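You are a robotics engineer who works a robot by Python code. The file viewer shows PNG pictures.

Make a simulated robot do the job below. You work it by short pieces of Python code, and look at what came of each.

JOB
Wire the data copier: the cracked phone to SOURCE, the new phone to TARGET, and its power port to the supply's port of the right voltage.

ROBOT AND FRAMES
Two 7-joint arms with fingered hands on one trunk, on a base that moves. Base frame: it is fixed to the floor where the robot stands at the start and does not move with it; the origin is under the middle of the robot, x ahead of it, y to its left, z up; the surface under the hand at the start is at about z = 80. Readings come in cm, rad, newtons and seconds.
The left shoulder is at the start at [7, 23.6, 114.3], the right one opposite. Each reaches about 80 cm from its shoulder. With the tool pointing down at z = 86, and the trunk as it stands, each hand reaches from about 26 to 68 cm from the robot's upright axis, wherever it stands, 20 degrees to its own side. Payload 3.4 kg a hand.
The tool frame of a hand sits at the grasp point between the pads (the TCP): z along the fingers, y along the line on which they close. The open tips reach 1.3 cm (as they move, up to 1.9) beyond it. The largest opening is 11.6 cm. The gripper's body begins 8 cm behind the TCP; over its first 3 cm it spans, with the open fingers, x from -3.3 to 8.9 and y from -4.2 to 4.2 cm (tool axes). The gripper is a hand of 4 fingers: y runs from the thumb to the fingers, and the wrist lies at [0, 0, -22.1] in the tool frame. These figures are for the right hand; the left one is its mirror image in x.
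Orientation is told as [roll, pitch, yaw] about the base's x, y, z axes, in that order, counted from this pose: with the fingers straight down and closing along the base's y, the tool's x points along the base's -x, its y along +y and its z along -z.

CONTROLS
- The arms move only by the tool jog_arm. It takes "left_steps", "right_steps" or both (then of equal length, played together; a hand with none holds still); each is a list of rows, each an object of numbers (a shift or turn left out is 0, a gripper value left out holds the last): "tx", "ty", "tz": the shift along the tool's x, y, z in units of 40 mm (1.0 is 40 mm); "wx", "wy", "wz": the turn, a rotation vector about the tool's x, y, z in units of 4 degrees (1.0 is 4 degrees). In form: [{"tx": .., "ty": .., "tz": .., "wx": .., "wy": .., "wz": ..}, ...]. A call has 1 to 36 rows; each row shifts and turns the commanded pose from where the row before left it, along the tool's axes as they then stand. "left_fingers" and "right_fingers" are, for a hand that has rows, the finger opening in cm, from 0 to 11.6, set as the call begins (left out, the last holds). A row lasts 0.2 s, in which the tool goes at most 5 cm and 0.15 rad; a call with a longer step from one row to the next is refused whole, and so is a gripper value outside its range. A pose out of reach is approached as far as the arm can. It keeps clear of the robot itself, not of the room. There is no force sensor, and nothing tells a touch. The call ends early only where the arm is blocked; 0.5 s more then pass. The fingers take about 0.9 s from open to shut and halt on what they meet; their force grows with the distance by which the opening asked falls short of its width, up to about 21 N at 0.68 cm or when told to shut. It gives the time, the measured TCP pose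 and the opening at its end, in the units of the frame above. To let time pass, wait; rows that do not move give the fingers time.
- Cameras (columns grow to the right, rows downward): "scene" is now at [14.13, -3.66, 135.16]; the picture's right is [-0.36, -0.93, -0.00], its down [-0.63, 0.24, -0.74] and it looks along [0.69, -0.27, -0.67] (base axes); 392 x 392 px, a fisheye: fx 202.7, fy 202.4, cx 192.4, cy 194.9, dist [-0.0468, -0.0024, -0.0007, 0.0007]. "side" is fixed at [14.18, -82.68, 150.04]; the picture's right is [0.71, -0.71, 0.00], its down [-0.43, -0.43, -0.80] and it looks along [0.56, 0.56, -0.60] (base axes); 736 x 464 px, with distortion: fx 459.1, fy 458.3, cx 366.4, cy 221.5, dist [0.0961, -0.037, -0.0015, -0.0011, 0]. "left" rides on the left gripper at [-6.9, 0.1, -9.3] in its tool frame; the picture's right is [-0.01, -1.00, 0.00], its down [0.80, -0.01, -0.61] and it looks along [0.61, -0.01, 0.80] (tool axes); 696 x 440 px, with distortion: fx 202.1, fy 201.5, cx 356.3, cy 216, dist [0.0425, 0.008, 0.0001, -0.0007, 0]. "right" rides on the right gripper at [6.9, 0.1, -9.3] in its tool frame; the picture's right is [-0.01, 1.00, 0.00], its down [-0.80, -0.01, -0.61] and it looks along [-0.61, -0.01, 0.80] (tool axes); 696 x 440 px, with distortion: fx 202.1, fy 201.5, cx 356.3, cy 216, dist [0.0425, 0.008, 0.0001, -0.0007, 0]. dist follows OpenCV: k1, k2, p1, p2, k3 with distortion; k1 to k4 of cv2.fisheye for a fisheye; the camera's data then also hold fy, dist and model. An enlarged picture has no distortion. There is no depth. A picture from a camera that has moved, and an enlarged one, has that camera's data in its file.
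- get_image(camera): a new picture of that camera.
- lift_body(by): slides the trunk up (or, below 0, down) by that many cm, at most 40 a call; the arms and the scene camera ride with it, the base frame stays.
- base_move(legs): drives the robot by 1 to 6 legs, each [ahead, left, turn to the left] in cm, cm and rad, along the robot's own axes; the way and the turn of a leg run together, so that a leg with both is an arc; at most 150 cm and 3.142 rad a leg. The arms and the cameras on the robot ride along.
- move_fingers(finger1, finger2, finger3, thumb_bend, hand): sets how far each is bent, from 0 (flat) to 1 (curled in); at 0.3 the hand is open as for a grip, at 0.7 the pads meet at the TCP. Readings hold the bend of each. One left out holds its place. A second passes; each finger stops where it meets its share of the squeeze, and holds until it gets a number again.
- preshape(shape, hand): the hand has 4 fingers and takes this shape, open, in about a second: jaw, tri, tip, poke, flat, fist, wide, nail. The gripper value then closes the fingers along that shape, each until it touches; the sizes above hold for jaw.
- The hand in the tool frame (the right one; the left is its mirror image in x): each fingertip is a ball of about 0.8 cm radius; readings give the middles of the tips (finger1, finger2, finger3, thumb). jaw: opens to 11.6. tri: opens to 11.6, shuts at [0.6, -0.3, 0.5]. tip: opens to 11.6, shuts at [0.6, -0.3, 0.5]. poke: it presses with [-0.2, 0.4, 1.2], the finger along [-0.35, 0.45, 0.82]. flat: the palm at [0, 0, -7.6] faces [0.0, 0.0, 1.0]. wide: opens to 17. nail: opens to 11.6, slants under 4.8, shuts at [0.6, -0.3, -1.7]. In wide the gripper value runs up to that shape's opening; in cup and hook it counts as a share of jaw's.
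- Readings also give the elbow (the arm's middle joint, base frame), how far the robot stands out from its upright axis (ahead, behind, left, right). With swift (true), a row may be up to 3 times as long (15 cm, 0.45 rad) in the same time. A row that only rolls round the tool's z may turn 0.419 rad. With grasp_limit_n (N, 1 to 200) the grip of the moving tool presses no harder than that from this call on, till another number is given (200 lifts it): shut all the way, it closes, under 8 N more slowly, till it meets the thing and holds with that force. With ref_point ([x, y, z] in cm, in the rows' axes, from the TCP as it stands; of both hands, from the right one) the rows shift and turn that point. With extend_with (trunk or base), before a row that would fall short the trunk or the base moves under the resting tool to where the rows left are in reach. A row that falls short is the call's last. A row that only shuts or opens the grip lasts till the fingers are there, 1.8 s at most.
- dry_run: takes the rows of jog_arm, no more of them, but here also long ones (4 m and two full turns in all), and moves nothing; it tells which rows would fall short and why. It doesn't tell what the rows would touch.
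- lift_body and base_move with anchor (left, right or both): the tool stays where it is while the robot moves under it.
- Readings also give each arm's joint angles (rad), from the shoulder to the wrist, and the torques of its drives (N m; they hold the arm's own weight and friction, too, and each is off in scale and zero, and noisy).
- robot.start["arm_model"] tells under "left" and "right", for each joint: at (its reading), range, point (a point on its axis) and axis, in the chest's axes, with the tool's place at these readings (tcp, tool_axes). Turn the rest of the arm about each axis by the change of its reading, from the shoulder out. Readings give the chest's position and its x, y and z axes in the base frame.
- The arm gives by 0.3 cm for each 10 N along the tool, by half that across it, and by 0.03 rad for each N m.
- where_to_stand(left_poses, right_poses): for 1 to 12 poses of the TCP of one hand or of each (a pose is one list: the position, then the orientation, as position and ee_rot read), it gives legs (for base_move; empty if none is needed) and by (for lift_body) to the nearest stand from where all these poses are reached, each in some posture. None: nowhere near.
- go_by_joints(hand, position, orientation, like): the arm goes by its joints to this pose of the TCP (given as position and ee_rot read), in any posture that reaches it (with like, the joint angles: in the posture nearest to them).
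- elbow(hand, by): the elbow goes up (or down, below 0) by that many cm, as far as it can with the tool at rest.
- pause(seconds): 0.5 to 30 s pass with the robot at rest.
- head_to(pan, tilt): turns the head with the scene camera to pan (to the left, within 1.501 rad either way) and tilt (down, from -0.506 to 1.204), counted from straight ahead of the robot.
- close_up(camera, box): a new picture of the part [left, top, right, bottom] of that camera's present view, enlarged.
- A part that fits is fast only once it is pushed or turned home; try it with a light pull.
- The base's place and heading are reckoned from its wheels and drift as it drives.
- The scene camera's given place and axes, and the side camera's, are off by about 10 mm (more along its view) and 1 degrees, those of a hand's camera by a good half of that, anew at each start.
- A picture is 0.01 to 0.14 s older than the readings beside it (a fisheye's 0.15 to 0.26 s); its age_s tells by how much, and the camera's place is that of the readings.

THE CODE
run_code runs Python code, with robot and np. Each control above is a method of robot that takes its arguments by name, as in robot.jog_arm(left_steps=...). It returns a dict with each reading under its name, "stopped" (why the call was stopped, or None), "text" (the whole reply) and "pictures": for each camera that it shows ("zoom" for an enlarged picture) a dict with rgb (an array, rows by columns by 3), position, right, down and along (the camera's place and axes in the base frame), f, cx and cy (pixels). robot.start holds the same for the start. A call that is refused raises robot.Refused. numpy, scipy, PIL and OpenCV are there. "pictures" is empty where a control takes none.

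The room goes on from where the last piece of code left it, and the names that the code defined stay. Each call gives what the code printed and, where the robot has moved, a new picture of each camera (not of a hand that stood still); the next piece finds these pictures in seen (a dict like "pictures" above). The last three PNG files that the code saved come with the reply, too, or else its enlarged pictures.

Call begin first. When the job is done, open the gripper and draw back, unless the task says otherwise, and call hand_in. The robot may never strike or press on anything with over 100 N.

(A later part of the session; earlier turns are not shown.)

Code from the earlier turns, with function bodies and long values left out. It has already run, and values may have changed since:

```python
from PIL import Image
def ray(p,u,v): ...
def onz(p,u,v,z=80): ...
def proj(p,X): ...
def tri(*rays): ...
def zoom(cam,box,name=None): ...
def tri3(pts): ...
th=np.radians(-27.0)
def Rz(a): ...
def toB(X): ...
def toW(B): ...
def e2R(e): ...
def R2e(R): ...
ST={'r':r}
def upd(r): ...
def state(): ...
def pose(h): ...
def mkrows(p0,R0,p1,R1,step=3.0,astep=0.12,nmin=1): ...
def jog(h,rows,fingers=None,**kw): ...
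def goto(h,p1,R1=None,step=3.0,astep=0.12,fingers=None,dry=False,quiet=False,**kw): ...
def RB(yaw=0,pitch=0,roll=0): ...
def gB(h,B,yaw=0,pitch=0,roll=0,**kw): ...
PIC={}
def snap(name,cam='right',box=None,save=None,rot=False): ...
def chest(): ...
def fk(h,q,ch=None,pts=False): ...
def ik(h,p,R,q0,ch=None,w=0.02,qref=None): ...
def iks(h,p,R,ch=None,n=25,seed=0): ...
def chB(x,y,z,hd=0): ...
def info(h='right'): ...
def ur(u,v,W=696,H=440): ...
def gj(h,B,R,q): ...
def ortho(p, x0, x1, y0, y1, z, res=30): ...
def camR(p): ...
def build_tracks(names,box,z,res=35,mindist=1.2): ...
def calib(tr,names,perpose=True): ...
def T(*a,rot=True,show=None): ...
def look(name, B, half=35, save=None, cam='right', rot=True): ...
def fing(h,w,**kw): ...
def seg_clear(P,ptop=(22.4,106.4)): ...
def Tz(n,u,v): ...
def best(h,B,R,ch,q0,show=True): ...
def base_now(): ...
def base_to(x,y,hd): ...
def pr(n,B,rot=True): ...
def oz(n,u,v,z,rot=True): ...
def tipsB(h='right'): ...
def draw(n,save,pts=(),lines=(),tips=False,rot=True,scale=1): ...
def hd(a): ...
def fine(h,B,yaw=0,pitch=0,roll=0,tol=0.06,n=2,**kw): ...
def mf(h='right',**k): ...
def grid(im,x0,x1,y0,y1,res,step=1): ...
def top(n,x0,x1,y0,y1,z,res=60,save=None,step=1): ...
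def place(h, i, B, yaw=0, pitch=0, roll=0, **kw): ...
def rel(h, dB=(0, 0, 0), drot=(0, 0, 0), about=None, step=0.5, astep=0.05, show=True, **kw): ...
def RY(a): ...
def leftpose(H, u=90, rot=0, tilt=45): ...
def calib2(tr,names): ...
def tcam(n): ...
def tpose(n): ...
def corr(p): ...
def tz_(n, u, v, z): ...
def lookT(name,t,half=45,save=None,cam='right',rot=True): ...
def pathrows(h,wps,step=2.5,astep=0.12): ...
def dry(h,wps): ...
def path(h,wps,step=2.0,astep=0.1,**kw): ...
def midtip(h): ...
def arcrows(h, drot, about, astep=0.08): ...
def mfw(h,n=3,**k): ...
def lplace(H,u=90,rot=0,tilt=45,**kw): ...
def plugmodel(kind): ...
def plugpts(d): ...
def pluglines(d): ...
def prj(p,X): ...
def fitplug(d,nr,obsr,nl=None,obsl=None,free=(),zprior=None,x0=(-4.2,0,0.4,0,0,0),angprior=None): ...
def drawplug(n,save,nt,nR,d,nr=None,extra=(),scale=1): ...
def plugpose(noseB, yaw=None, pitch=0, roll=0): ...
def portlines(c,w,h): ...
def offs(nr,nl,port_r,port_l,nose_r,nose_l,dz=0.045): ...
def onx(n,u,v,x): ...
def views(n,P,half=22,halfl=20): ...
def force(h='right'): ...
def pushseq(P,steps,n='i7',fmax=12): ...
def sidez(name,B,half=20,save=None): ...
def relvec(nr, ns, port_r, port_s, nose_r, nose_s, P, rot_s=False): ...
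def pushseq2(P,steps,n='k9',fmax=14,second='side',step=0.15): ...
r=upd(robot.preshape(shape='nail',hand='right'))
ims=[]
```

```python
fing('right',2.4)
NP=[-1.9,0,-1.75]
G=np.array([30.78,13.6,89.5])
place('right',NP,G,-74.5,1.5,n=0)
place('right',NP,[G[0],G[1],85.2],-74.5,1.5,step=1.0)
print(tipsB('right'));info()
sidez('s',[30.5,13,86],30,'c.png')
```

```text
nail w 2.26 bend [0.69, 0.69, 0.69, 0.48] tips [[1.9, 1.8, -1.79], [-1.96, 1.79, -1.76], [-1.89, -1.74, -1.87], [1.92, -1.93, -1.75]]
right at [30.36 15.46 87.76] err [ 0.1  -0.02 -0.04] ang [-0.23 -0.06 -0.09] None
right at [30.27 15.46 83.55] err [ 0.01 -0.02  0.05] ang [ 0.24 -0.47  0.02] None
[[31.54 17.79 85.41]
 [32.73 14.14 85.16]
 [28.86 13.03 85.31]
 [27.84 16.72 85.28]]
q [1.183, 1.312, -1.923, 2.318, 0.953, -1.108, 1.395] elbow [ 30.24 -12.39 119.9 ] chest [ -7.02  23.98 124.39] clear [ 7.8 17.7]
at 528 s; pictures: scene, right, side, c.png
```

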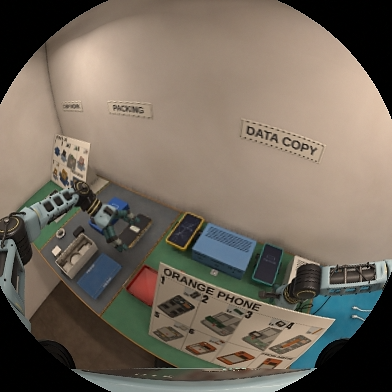

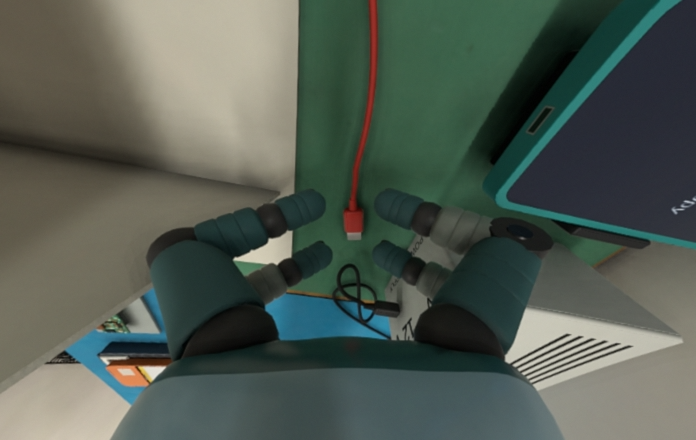

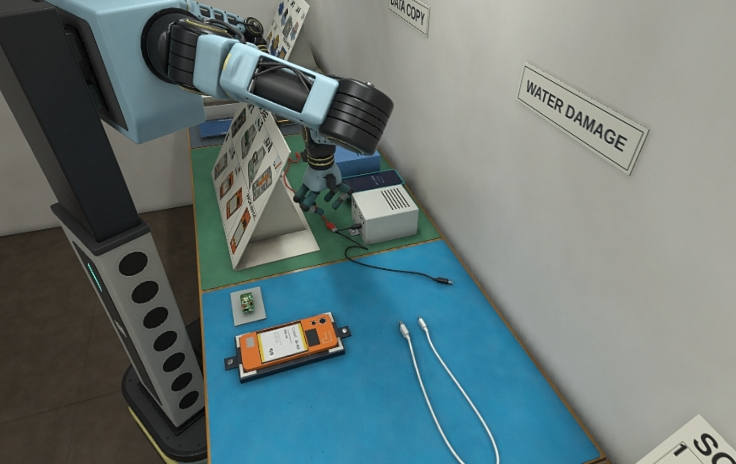

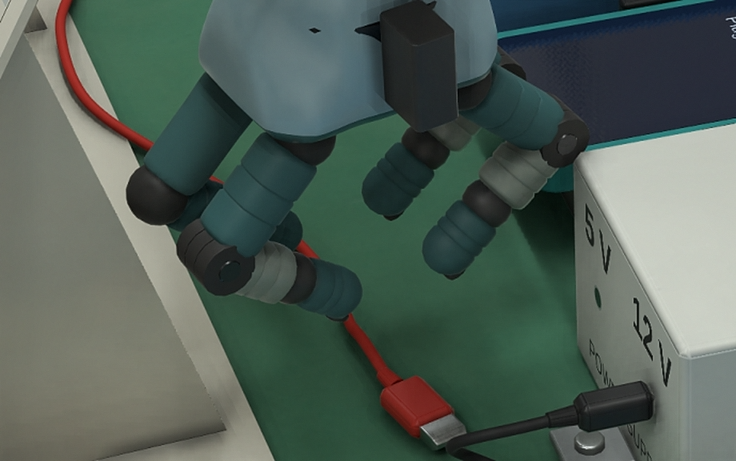

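```python
p,R=pose('right')
c=corr(PIC['s'])
def toolplane(c,u,v,x):
    o,d=ray(c,u,v); ot=R.T@(o-p); dt=R.T@d; t=(x-ot[0])/dt[0]; X=ot+t*dt; return X,toB(p+R@X)
print('hub+',toolplane(c,568,143,-3.0),'hub-',toolplane(c,230,272,-3.0))
print('edge+',toolplane(c,588,140,-2.9),'ball',toolplane(c,447,250,-1.9))
print('supply corner',oz('s',577,157,87.4,rot=False),oz('s',690,358,87.4,rot=False), oz('s',577,345,80,rot=False))
draw('s','c.png',tips=True,rot=False)
```

```text
hub+ (array([-3.  ,  3.89, -7.39]), array([34.81, 13.39, 90.88])) hub- (array([-3.  , -7.63, -7.22]), array([23.72, 10.32, 90.61]))
edge+ (array([-2.9 ,  4.66, -7.14]), array([35.53, 13.7 , 90.65])) ball (array([-1.9 ,  0.16, -4.15]), array([30.93, 13.55, 87.65]))
supply corner [36.27 17.6  87.4 ] [36.42  6.35 87.4 ] [36.1  17.52 80.  ]
at 528 s; pictures: c.png
```

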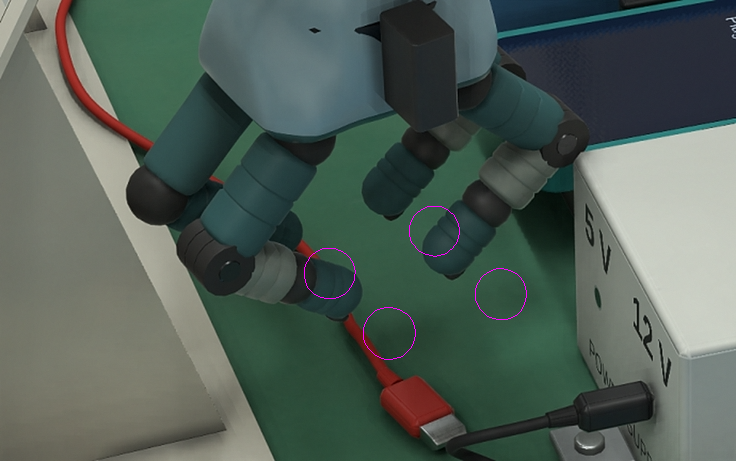

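```python
path('right',[([30.5,15.4,88.5],RB(-75,1)),([34,15.3,91],RB(-75,0))])
upd(robot.preshape(shape='tip',hand='right'))
fing('right',2.5)
FP=[-1.9,0,0.45]
place('right',FP,[30.85,13.55,88],-74.5,2.5,n=0)
place('right',FP,[30.85,13.55,81.8],-74.5,2.5,step=1.2)
place('right',FP,[30.85,13.55,80.98],-74.5,2.5,step=0.3,n=0)
print(tipsB('right'),force(),ST['r']['right_joint torques'])
look('x',[30.8,13,80.5],45,'a.png')
sidez('s',[30.8,13,81],12,'c.png')
```

```text
right [34.43 15.09 90.54] rpy [ -1.32   0.46 -75.22] | []
q [1.326, 1.401, -1.765, 2.33, 1.253, -1.286, 1.216] elbow [ 29.3  -13.65 122.25] chest [ -6.49  23.94 124.36] clear [14.2 18.7]
tip w 2.27 bend [0.62, 0.62, 0.62, 0.62] tips [[1.96, 2.01, 0.5], [-1.92, 2.02, 0.48], [-1.97, -2.03, 0.45], [1.92, -1.96, 0.5]]
right at [30.29 15.49 88.7 ] err [-0.06  0.13  0.17] ang [-0.34  0.02 -0.08] None
right at [30.31 15.22 82.27] err [-0.03 -0.14 -0.06] ang [-0.44  0.17 -0.02] None
right at [30.25 15.41 81.62] err [-0.1   0.05  0.11] ang [-0.03 -0.01  0.43] None
[[31.75 17.79 81.25]
 [32.74 14.13 81.06]
 [28.77 13.01 81.  ]
 [27.83 16.74 81.2 ]] [-0.67  0.29] [4.41, 1.5, 4.76, 1.91, 0.13, 0.08, -0.1]
at 538 s; pictures: scene, right, side, a.png, c.png
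```

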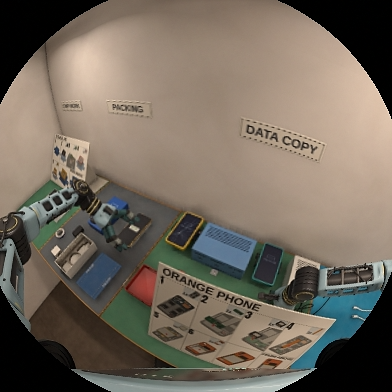

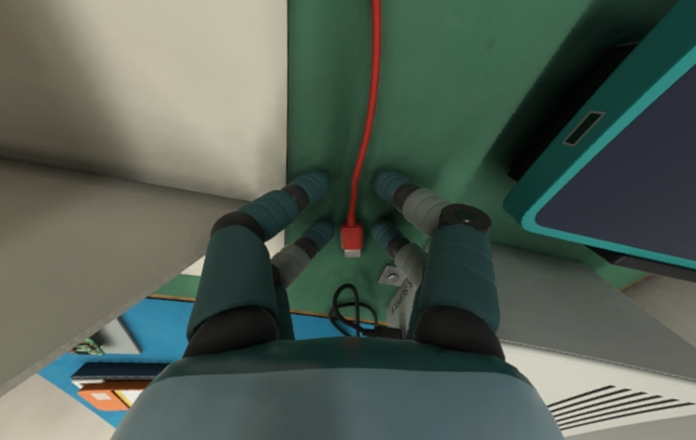

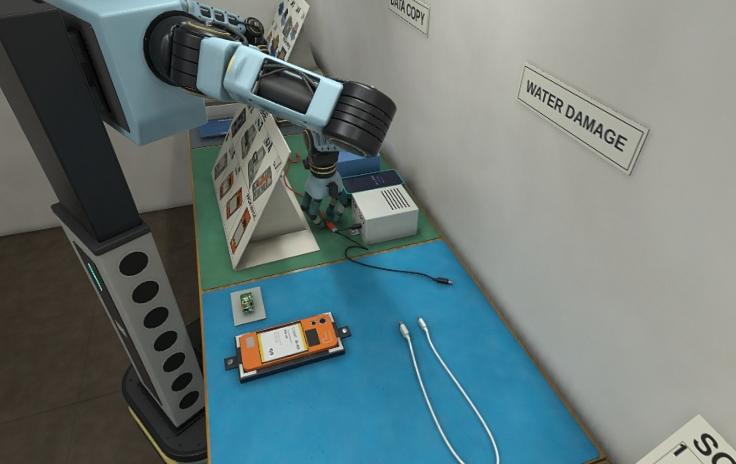

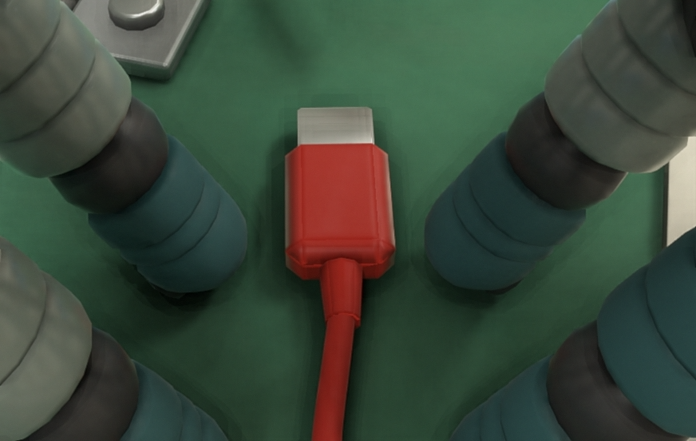

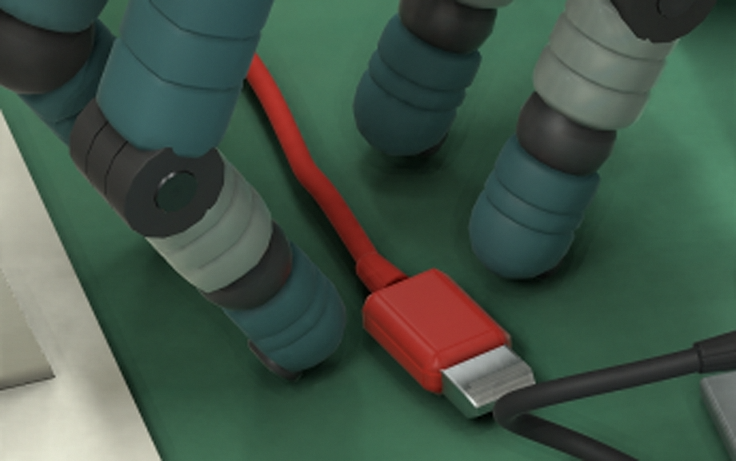

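```python
rel('right',[0,0,-0.12],step=0.12)
fing('right',0,grasp_limit_n=5)
print(tipsB('right'))
ims=[lookT('x',[-2.7,0,0.8],30)['rgb'][::-1,::-1][::2,::2]]
rel('right',[0,0,1.0],step=0.3)
for i in range(3):
    print(ST['r']['right_fingertips'])
    ims.append(lookT('x',[-2.7,0,0.8],30)['rgb'][::-1,::-1][::2,::2])
    if i<2: upd(robot.pause(seconds=4))
Image.fromarray(np.vstack([np.hstack(ims[:2]),np.hstack(ims[2:])])).save('a.png')
sidez('s',[30.8,13,82],12,'c.png')
```

```text
right [30.24 15.41 81.61] rpy [  0.     2.46 -74.07] w 2.41
tip w 0.0 bend [0.7, 0.69, 0.63, 0.7] tips [[1.89, 0.67, 0.63], [-1.88, 1.0, 0.43], [-1.93, -1.73, 0.6], [1.93, -0.59, 0.59]]
[[30.47 17.5  80.97]
 [31.82 13.96 81.02]
 [29.21 13.17 80.86]
 [29.25 17.19 81.02]]
right [30.25 15.42 82.17] rpy [  0.     2.64 -74.07] w 0.0
[[1.94, 0.72, 0.6], [-1.86, 1.03, 0.54], [-1.99, -1.64, 0.62], [1.93, -0.59, 0.59]]
[[1.94, 0.72, 0.6], [-1.86, 1.03, 0.54], [-1.99, -1.64, 0.62], [1.93, -0.59, 0.59]]
[[1.94, 0.72, 0.6], [-1.86, 1.03, 0.54], [-1.99, -1.64, 0.62], [1.93, -0.59, 0.59]]
at 549 s; pictures: scene, right, side, a.png, c.png
```

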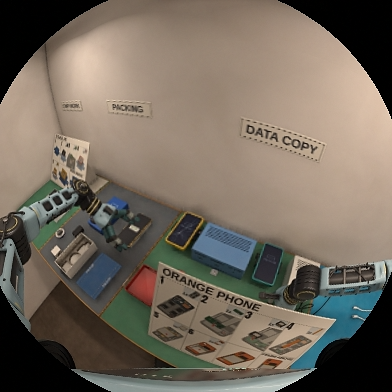

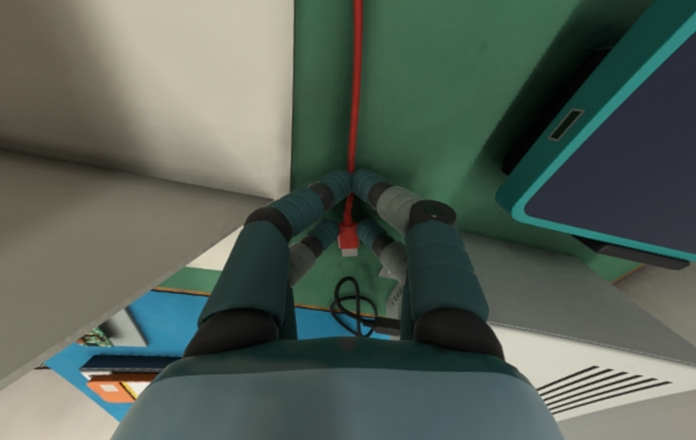

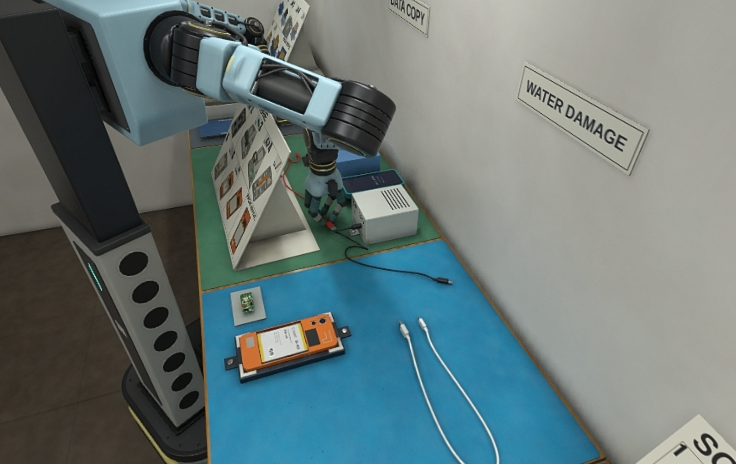

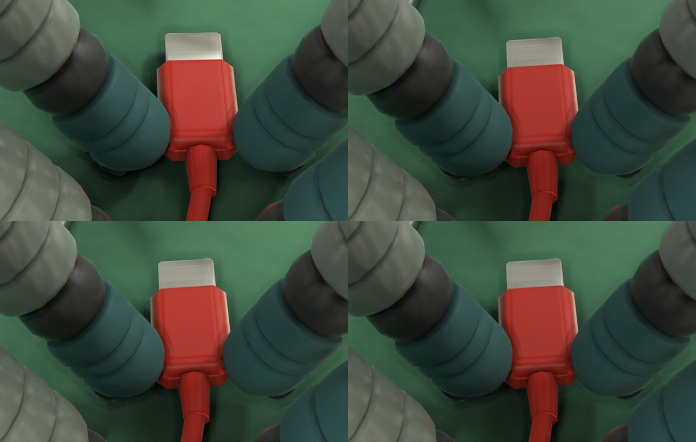

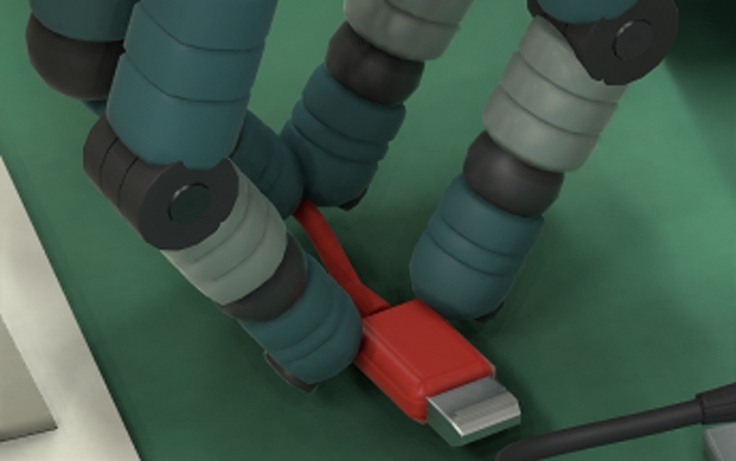

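```python
def lwp(H,u,rot,tilt):
    p,R=leftpose(H,u,rot,tilt); return (toB(p),R)
wps=[lwp([31,63,93],90,-20,35),lwp([31,60,92],85,-55,30),lwp([31,58,91],85,-90,30)]
dry('left',wps+[lwp([31,52.5,91],85,-90,30)])
q=np.array(ST['r']['left_joint angles'])
for w in wps+[lwp([31,52.5,91],85,-90,30)]:
    q,e=ik('left',toW(w[0]),w[1],q);P_=toB(fk('left',q,pts=True)[2]);print(q,round(e,2),'elbow',P_[3],'wrist',P_[5])
```

```text
every row is in reach
[ 1.38  0.83 -1.75  1.28 -0.87  1.04 -0.47] 0.0 elbow [ -3.4   73.81 119.69] wrist [ 25.04  77.52 109.36]
[ 0.97  1.04 -1.45  1.59 -0.68  0.56 -1.15] 0.0 elbow [-10.89  74.08 115.13] wrist [ 16.94  74.22 102.68]
[ 0.33  0.78 -0.82  1.36 -0.28  0.8  -2.17] 0.0 elbow [-13.12  67.8  104.92] wrist [13.59 72.51 91.01]
[ 0.26  0.76 -0.83  1.51 -0.29  0.65 -2.21] 0.0 elbow [-14.02  66.71 103.93] wrist [13.59 67.01 91.01]
at 549 s; pictures: scene, side
```

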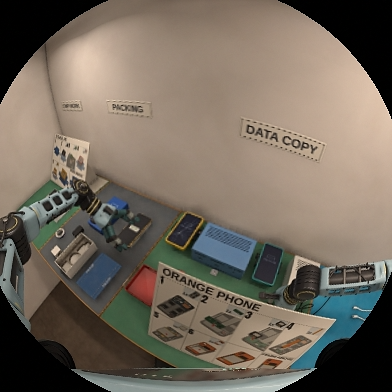

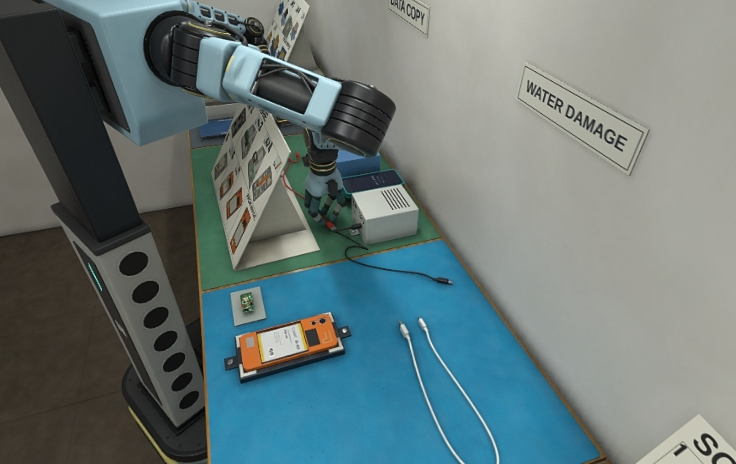

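```python
mfw('left',finger1=0.55,thumb_bend=0.55,finger2=0.615,finger3=0.615)
wps=[lwp([31,63,94],90,-20,35),lwp([31,60,94],85,-55,30),lwp([31,58.5,93],85,-90,30)]
path('left',wps,step=2.0,astep=0.09)
print(tipsB('left'))
lookT('x',[-2.7,0,0.8],30,'a.png')
```

```text
[0.55, 0.61, 0.61, 0.55] [[-1.92, 3.0, 0.45], [1.91, 2.06, 0.49], [1.9, -2.12, 0.55], [-1.87, -3.06, 0.34]]
left [31.6  60.45 92.96] rpy [-89.78  -0.11  55.3 ] | []
q [0.389, 0.874, -0.913, 1.429, -0.15, 0.761, -2.206] elbow [-13.82  69.24 106.67] chest [ -6.74  23.93 124.21] clear [28.4 35.8]
[[33.06 61.78 89.96]
 [30.91 58.6  90.89]
 [30.98 58.56 95.07]
 [32.95 61.78 96.02]]
at 556 s; pictures: scene, left, side, a.png
```

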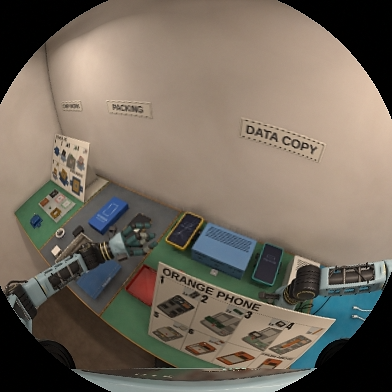

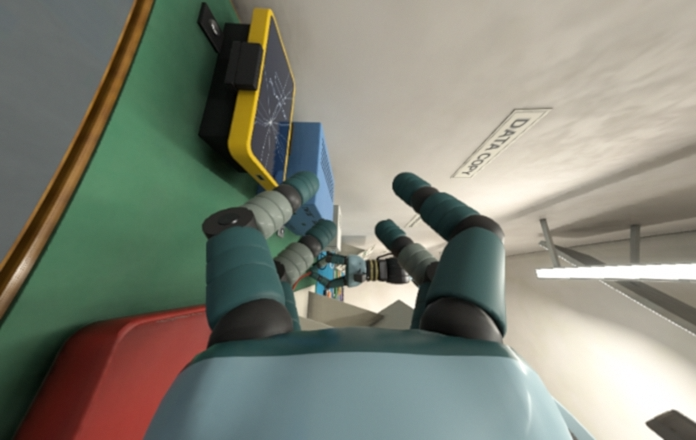

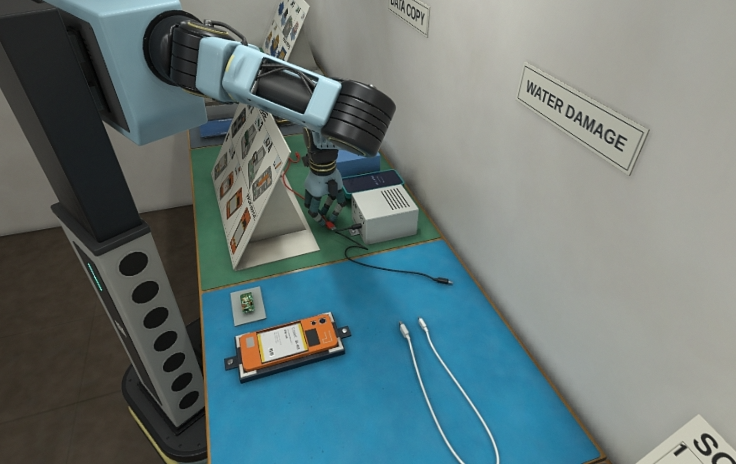

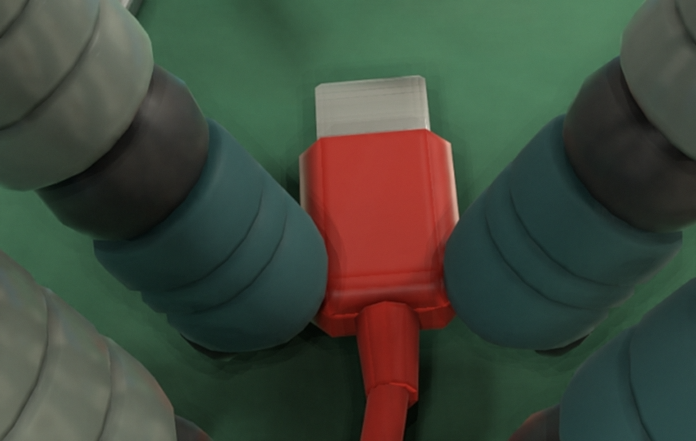

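```python
path('right',[([30.5,16.5,84],RB(-74,2.5)),([31,21,85],RB(-45,2.5)),([31.3,26,85.5],RB(0,2.5))],step=1.2,astep=0.08)
print(ST['r']['right_fingertips'])
lookT('x',[-2.7,0,0.8],30,'a.png')
snap('g1')
```

```text
right [31.56 26.06 85.76] rpy [-0.11  2.64 -0.44] | []
q [1.417, 0.895, -1.957, 2.121, 1.251, -1.192, 0.232] elbow [ 36.69  -1.82 119.64] chest [ -6.67  23.87 123.75] clear [10.9 15.7]
[[1.94, 0.72, 0.6], [-1.89, 0.37, 0.34], [-1.88, -0.95, 0.37], [1.9, -0.61, 0.51]]
at 561 s; pictures: scene, right, side, a.png
```

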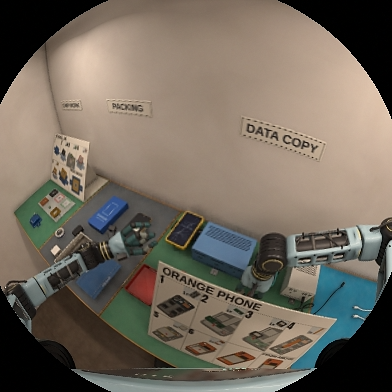

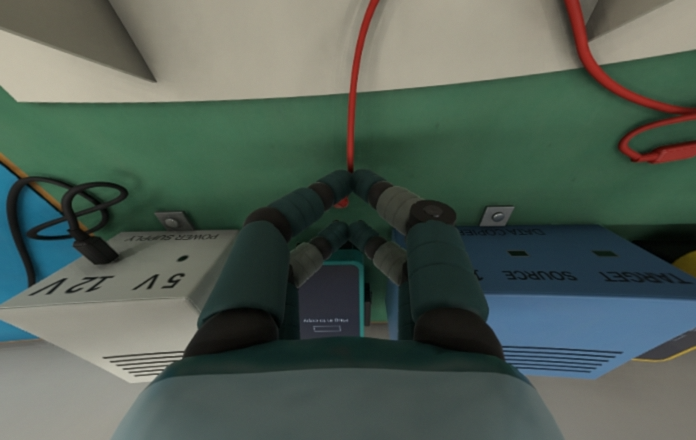

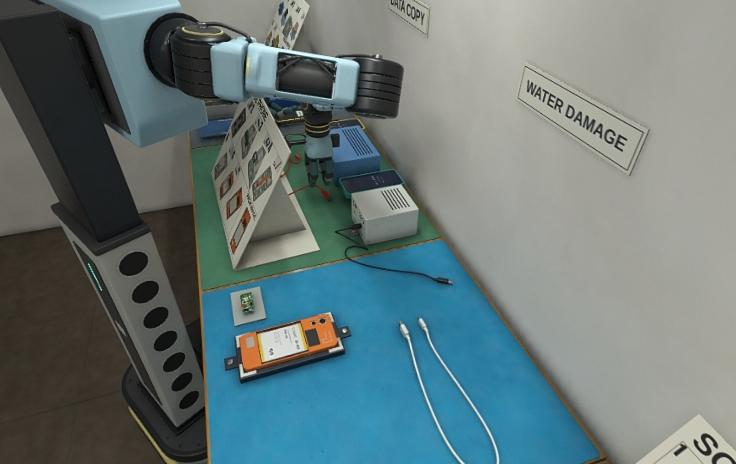

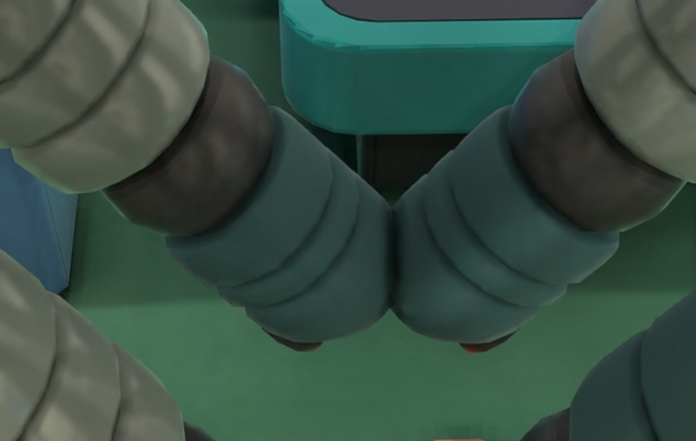

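```python
sidez('s',[31,26,84],18,'c.png')
lookT('x',[0.5,0,1.8],50,'a.png')
```

```text
at 561 s; pictures: c.png, a.png
```

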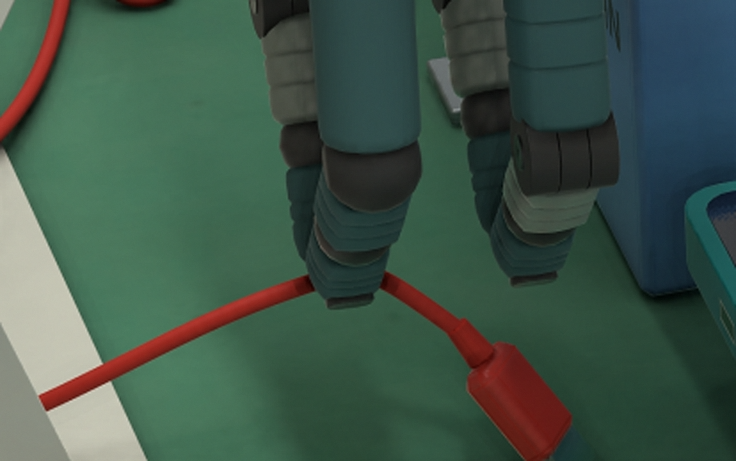

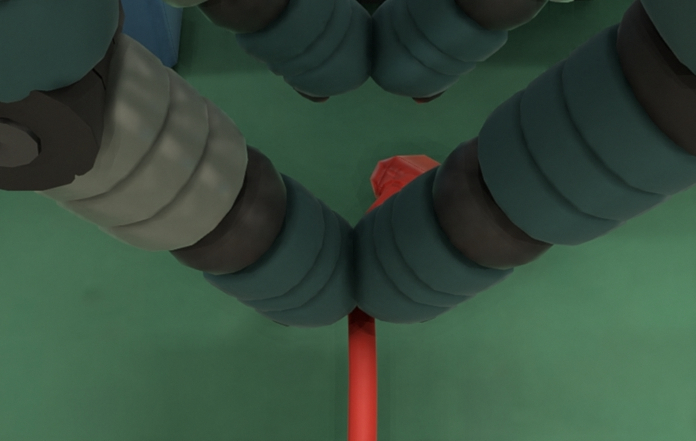

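```python
c=corr(PIC['g1'])
def ony(c,u,v,Y):
    o,d=ray(c,u,v);ob=toB(o);db=Rz(th).T@d;return ob+db*(Y-ob[1])/db[1]
g1=toB(onz(c,157,81,z=80.25));print('g1',g1,ony(c,112,0,g1[1]))
zoom('right',[540,0,696,99],'b.png')
mf('right',finger2=0.59,finger3=0.59)
sidez('s',[31,26,84],18,'c.png')
```

```text
g1 [24.98 13.97 80.25] [21.77 13.97 80.26]
[0.7, 0.7, 0.65, 0.7] [[1.94, 0.72, 0.6], [-1.86, 0.85, 0.28], [-1.88, -1.6, 0.36], [1.86, -0.5, 0.61]]
at 562 s; pictures: scene, side, b.png, c.png
```

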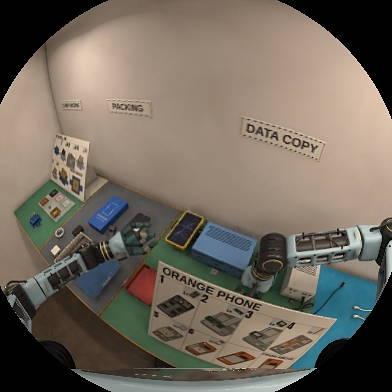

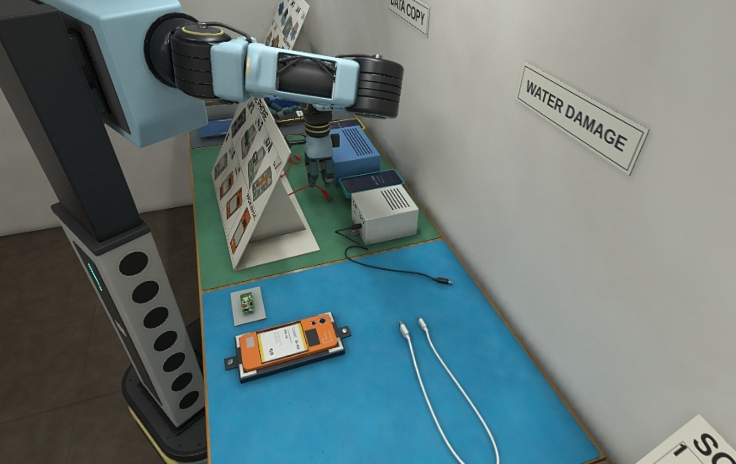

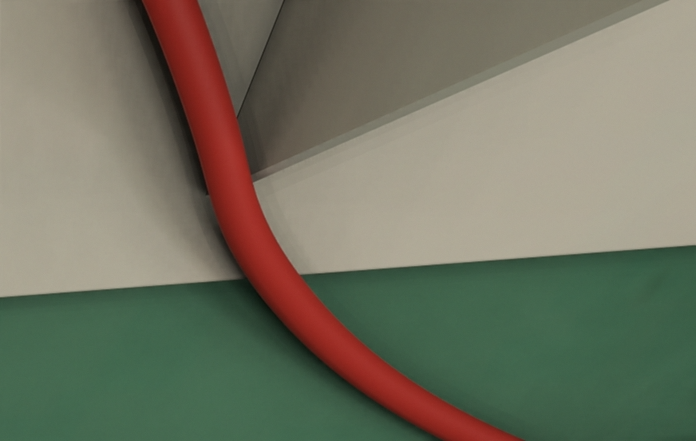

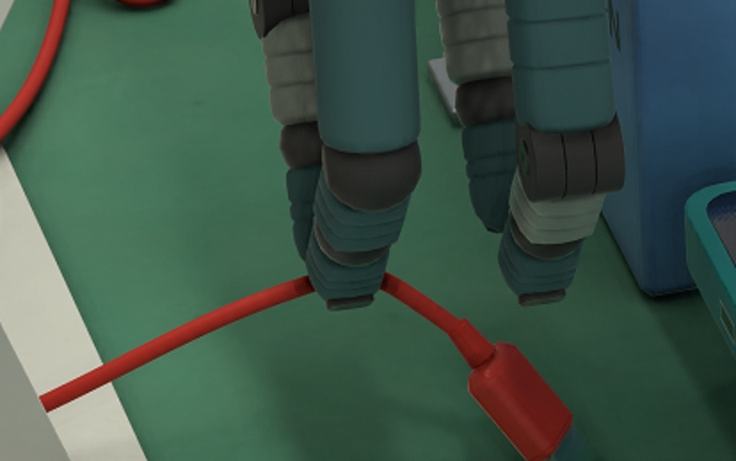

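```python
g2=toB(onz(c,590.4,43.2,z=80.25));print('g2',g2,ony(c,603.4,0,g2[1]))
mfw('right',finger2=0.59,finger3=0.59)
ims=[]
for B,pt in (([32.3,26,83.5],10),([31.8,26,82.2],15),([31.6,26,81.3],15)):
    place('right',FP,B,0,pt,n=0,step=0.5,astep=0.04)
    ims.append(sidez('s',[31,26,82],18)['rgb'][::2,::2])
ims.append(np.zeros_like(ims[0]))
Image.fromarray(np.vstack([np.hstack(ims[:2]),np.hstack(ims[2:])])).save('c.png')
lookT('x',[-2,0,0.8],40,'a.png')
print(tipsB('right'))
```

```text
g2 [23.81 39.63 80.25] [22.13 39.63 79.57]
[0.7, 0.59, 0.59, 0.7] [[1.94, 0.72, 0.6], [-1.89, 2.36, 0.49], [-1.93, -2.41, 0.49], [1.86, -0.5, 0.61]]
right at [30.27 25.97 84.26] err [-0.24 -0.03 -0.01] ang [ 0.11 -0.32 -0.01] None
right at [30.23 26.07 83.16] err [0.15 0.07 0.03] ang [-0.28 -0.1   0.09] None
right at [29.88 25.88 82.21] err [-0.   -0.12 -0.02] ang [ 0.06  0.13 -0.  ] None
[[27.85 26.6  82.14]
 [31.58 28.24 81.25]
 [31.61 23.45 81.29]
 [27.92 25.38 82.11]]
at 568 s; pictures: scene, right, side, c.png, a.png
```

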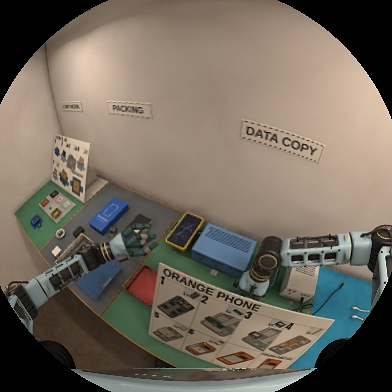

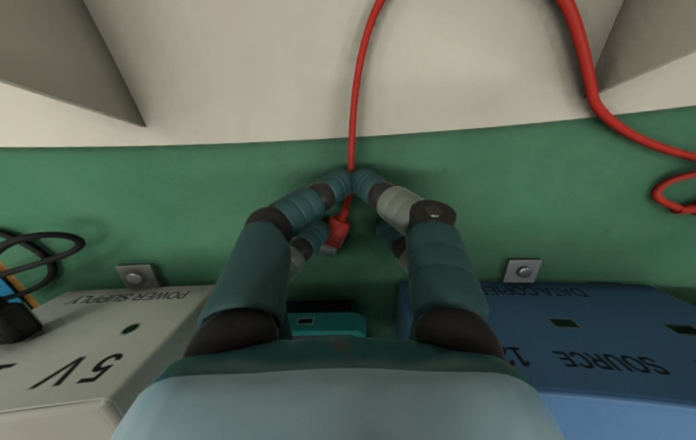

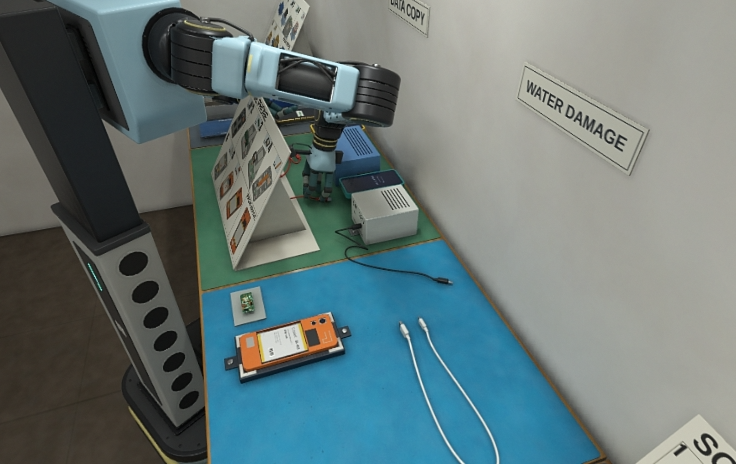

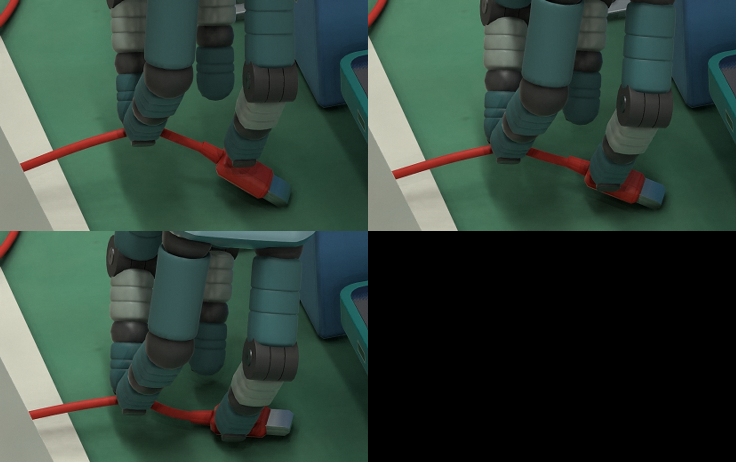

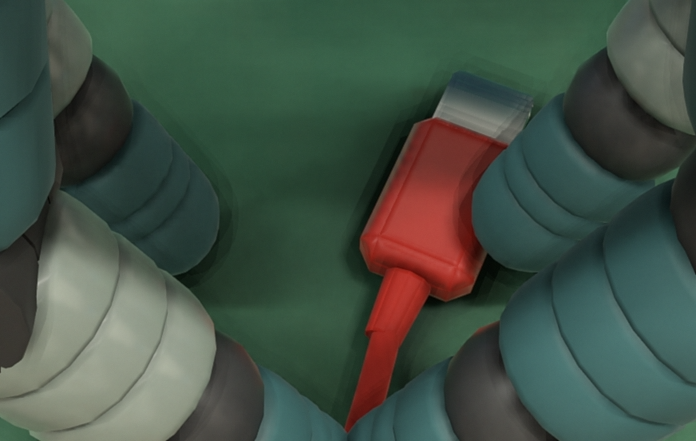

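```python
sidez('sg',[20,10,93],80,'c.png')
mf('right',finger2=0.57,finger3=0.57)
place('right',FP,[32.3,26,83.5],0,8,n=0,step=0.6,astep=0.04)
gB('right',[31,26,87],0,2,step=1.0)
sidez('s',[31,26,84],22,'b.png')
```

```text
[0.7, 0.56, 0.56, 0.7] [[1.94, 0.72, 0.6], [-1.94, 2.78, 0.46], [-1.93, -2.9, 0.45], [1.86, -0.5, 0.61]]
right at [30.42 26.   84.24] err [-0.06 -0.    0.03] ang [ 0.28 -0.04 -0.03] None
right at B [31.04 25.97 86.93] err [ 0.03 -0.04 -0.07] ang err 0.50 deg w 0.0
at 573 s; pictures: scene, right, side, c.png, b.png
```

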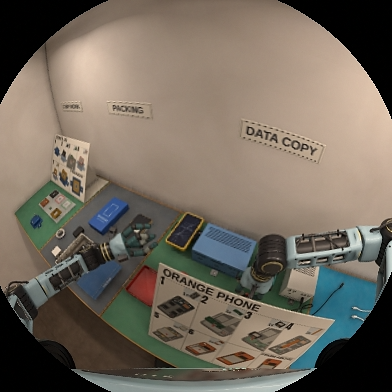

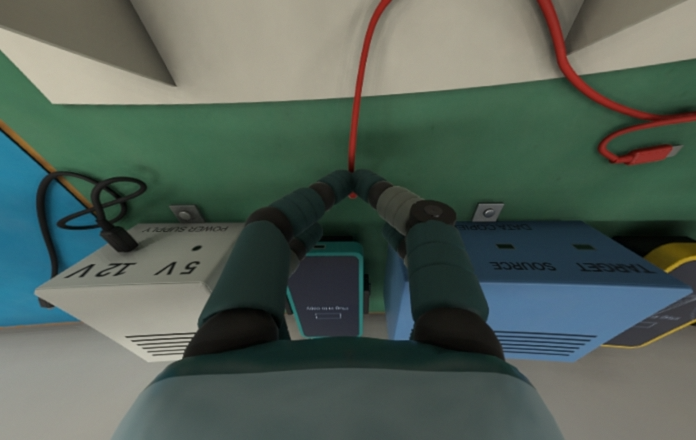

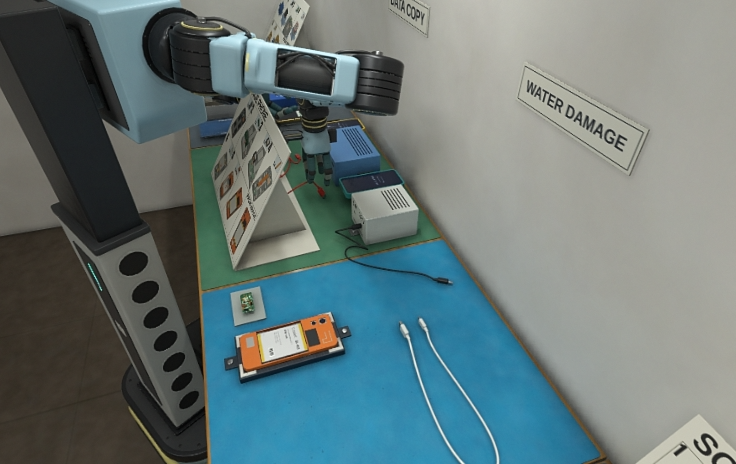

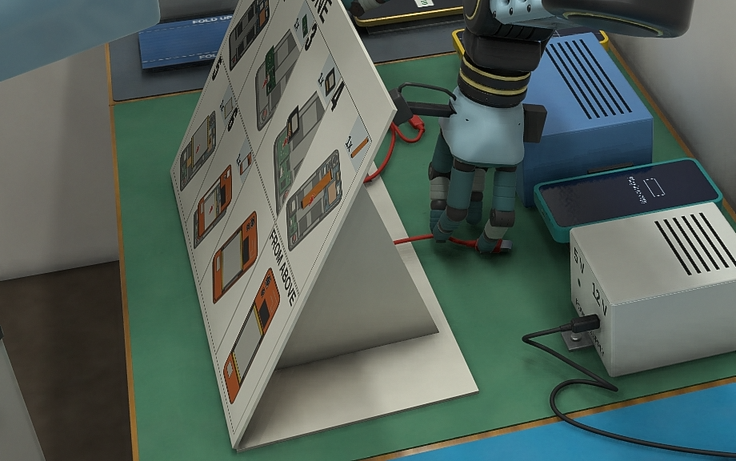

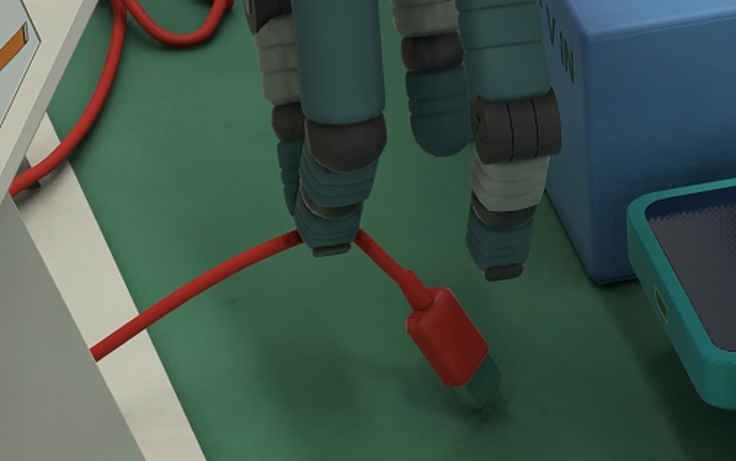

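```python
cs=corr(PIC['sg'])
def ony_off(cs,uv,uv0,B0):
    o,d=ray(cs,*uv0);v=toW(B0)-o;sh=v-d*(v@d);o2,d2=ray(cs,*uv);ob=toB(o2+sh);db=Rz(th).T@d2;return ob+db*(B0[1]-ob[1])/db[1]
print('gusset edge',ony_off(cs,(365,185),(440,333),np.array([25.0,13.8,80.25])))
path('right',[([33,26,90],RB(0,2)),([34.5,27,94.5],RB(0,2)),([38.3,33,94.7],RB(0,2))],step=1.2)
upd(robot.pause(seconds=0.8))
ims=[sidez('s',[37,33,90],24)['rgb'][::2,::2]]
for B in ([38.0,33,93.2],[36.6,33,91.0],[35.4,33,89.5]):
    gB('right',B,0,1,step=0.5)
    ims.append(sidez('s',[37,33,90],24)['rgb'][::2,::2])
Image.fromarray(np.vstack([np.hstack(ims[:2]),np.hstack(ims[2:])])).save('c.png')
lookT('x',[-2,0,0.8],40,'a.png')
```

```text
gusset edge [20.45 13.8  95.64]
right [38.25 33.13 94.8 ] rpy [-0.06  2.12  0.19] | []
q [1.574, 0.719, -1.798, 1.848, 1.545, -1.353, 0.056] elbow [ 37.96   3.17 123.62] chest [ -6.68  23.98 124.25] clear [20.5 17.7]
right at B [38.11 33.04 93.29] err [ 0.12 -0.01  0.09] ang err 0.14 deg w 0.0
right at B [36.44 32.99 90.97] err [-0.15  0.06 -0.03] ang err 0.31 deg w 0.0
right at B [35.37 32.88 89.5 ] err [-0.08 -0.09  0.  ] ang err 0.30 deg w 0.0
at 582 s; pictures: scene, right, side, c.png, a.png
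```

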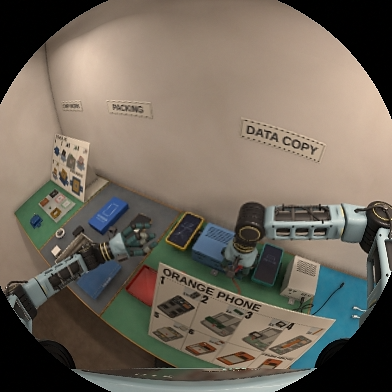

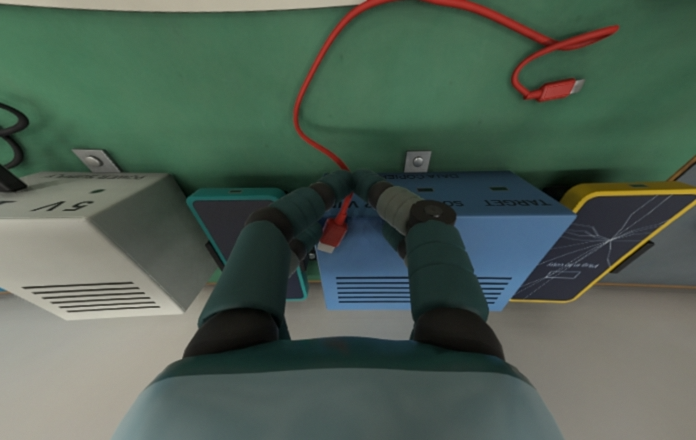

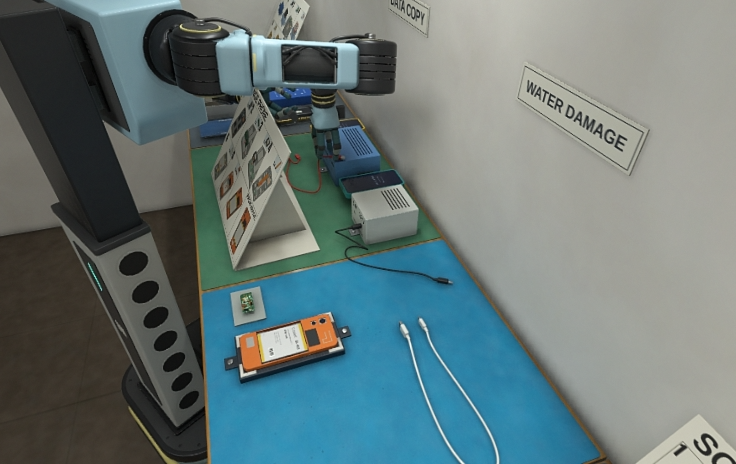

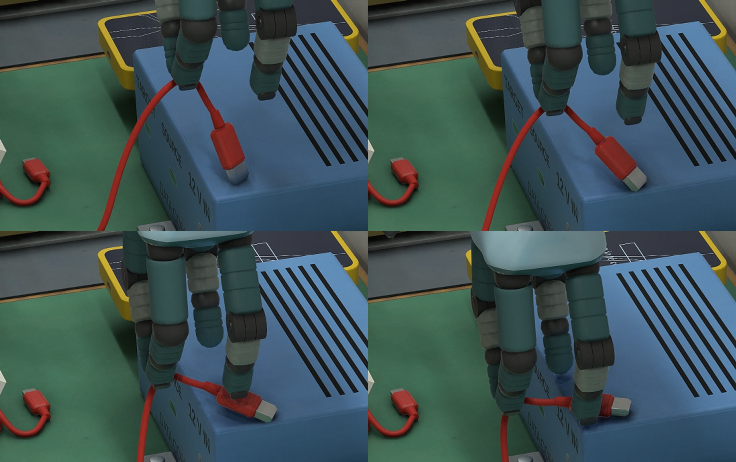

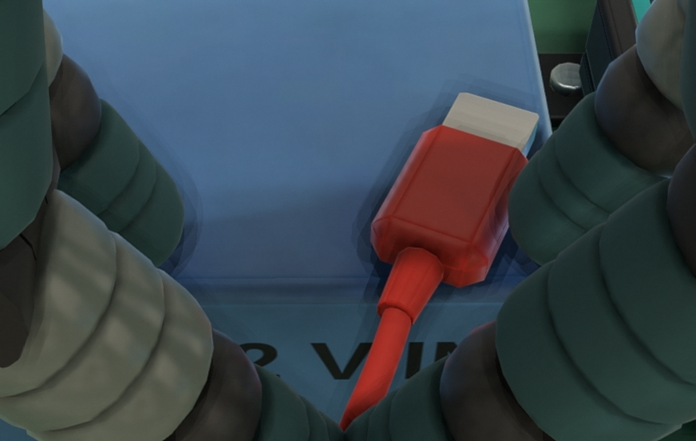

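```python
gB('right',[35.0,31.6,89.4],0,1,step=0.3)
lookT('x',[-2,0,1.2],40,'a.png')
sidez('s',[37,32,88.5],14,'c.png')
top('x',34,41,28.5,35,88.2,res=90,save='b.png')
print(tipsB('right'))
```

```text
right at B [35.06 31.61 89.24] err [ 0.06 -0.02 -0.16] ang err 0.50 deg w 0.0
[[33.11 32.33 88.67]
 [36.99 34.4  88.78]
 [36.99 28.72 88.74]
 [33.19 31.11 88.65]]
at 583 s; pictures: scene, right, side, a.png, c.png, b.png
```

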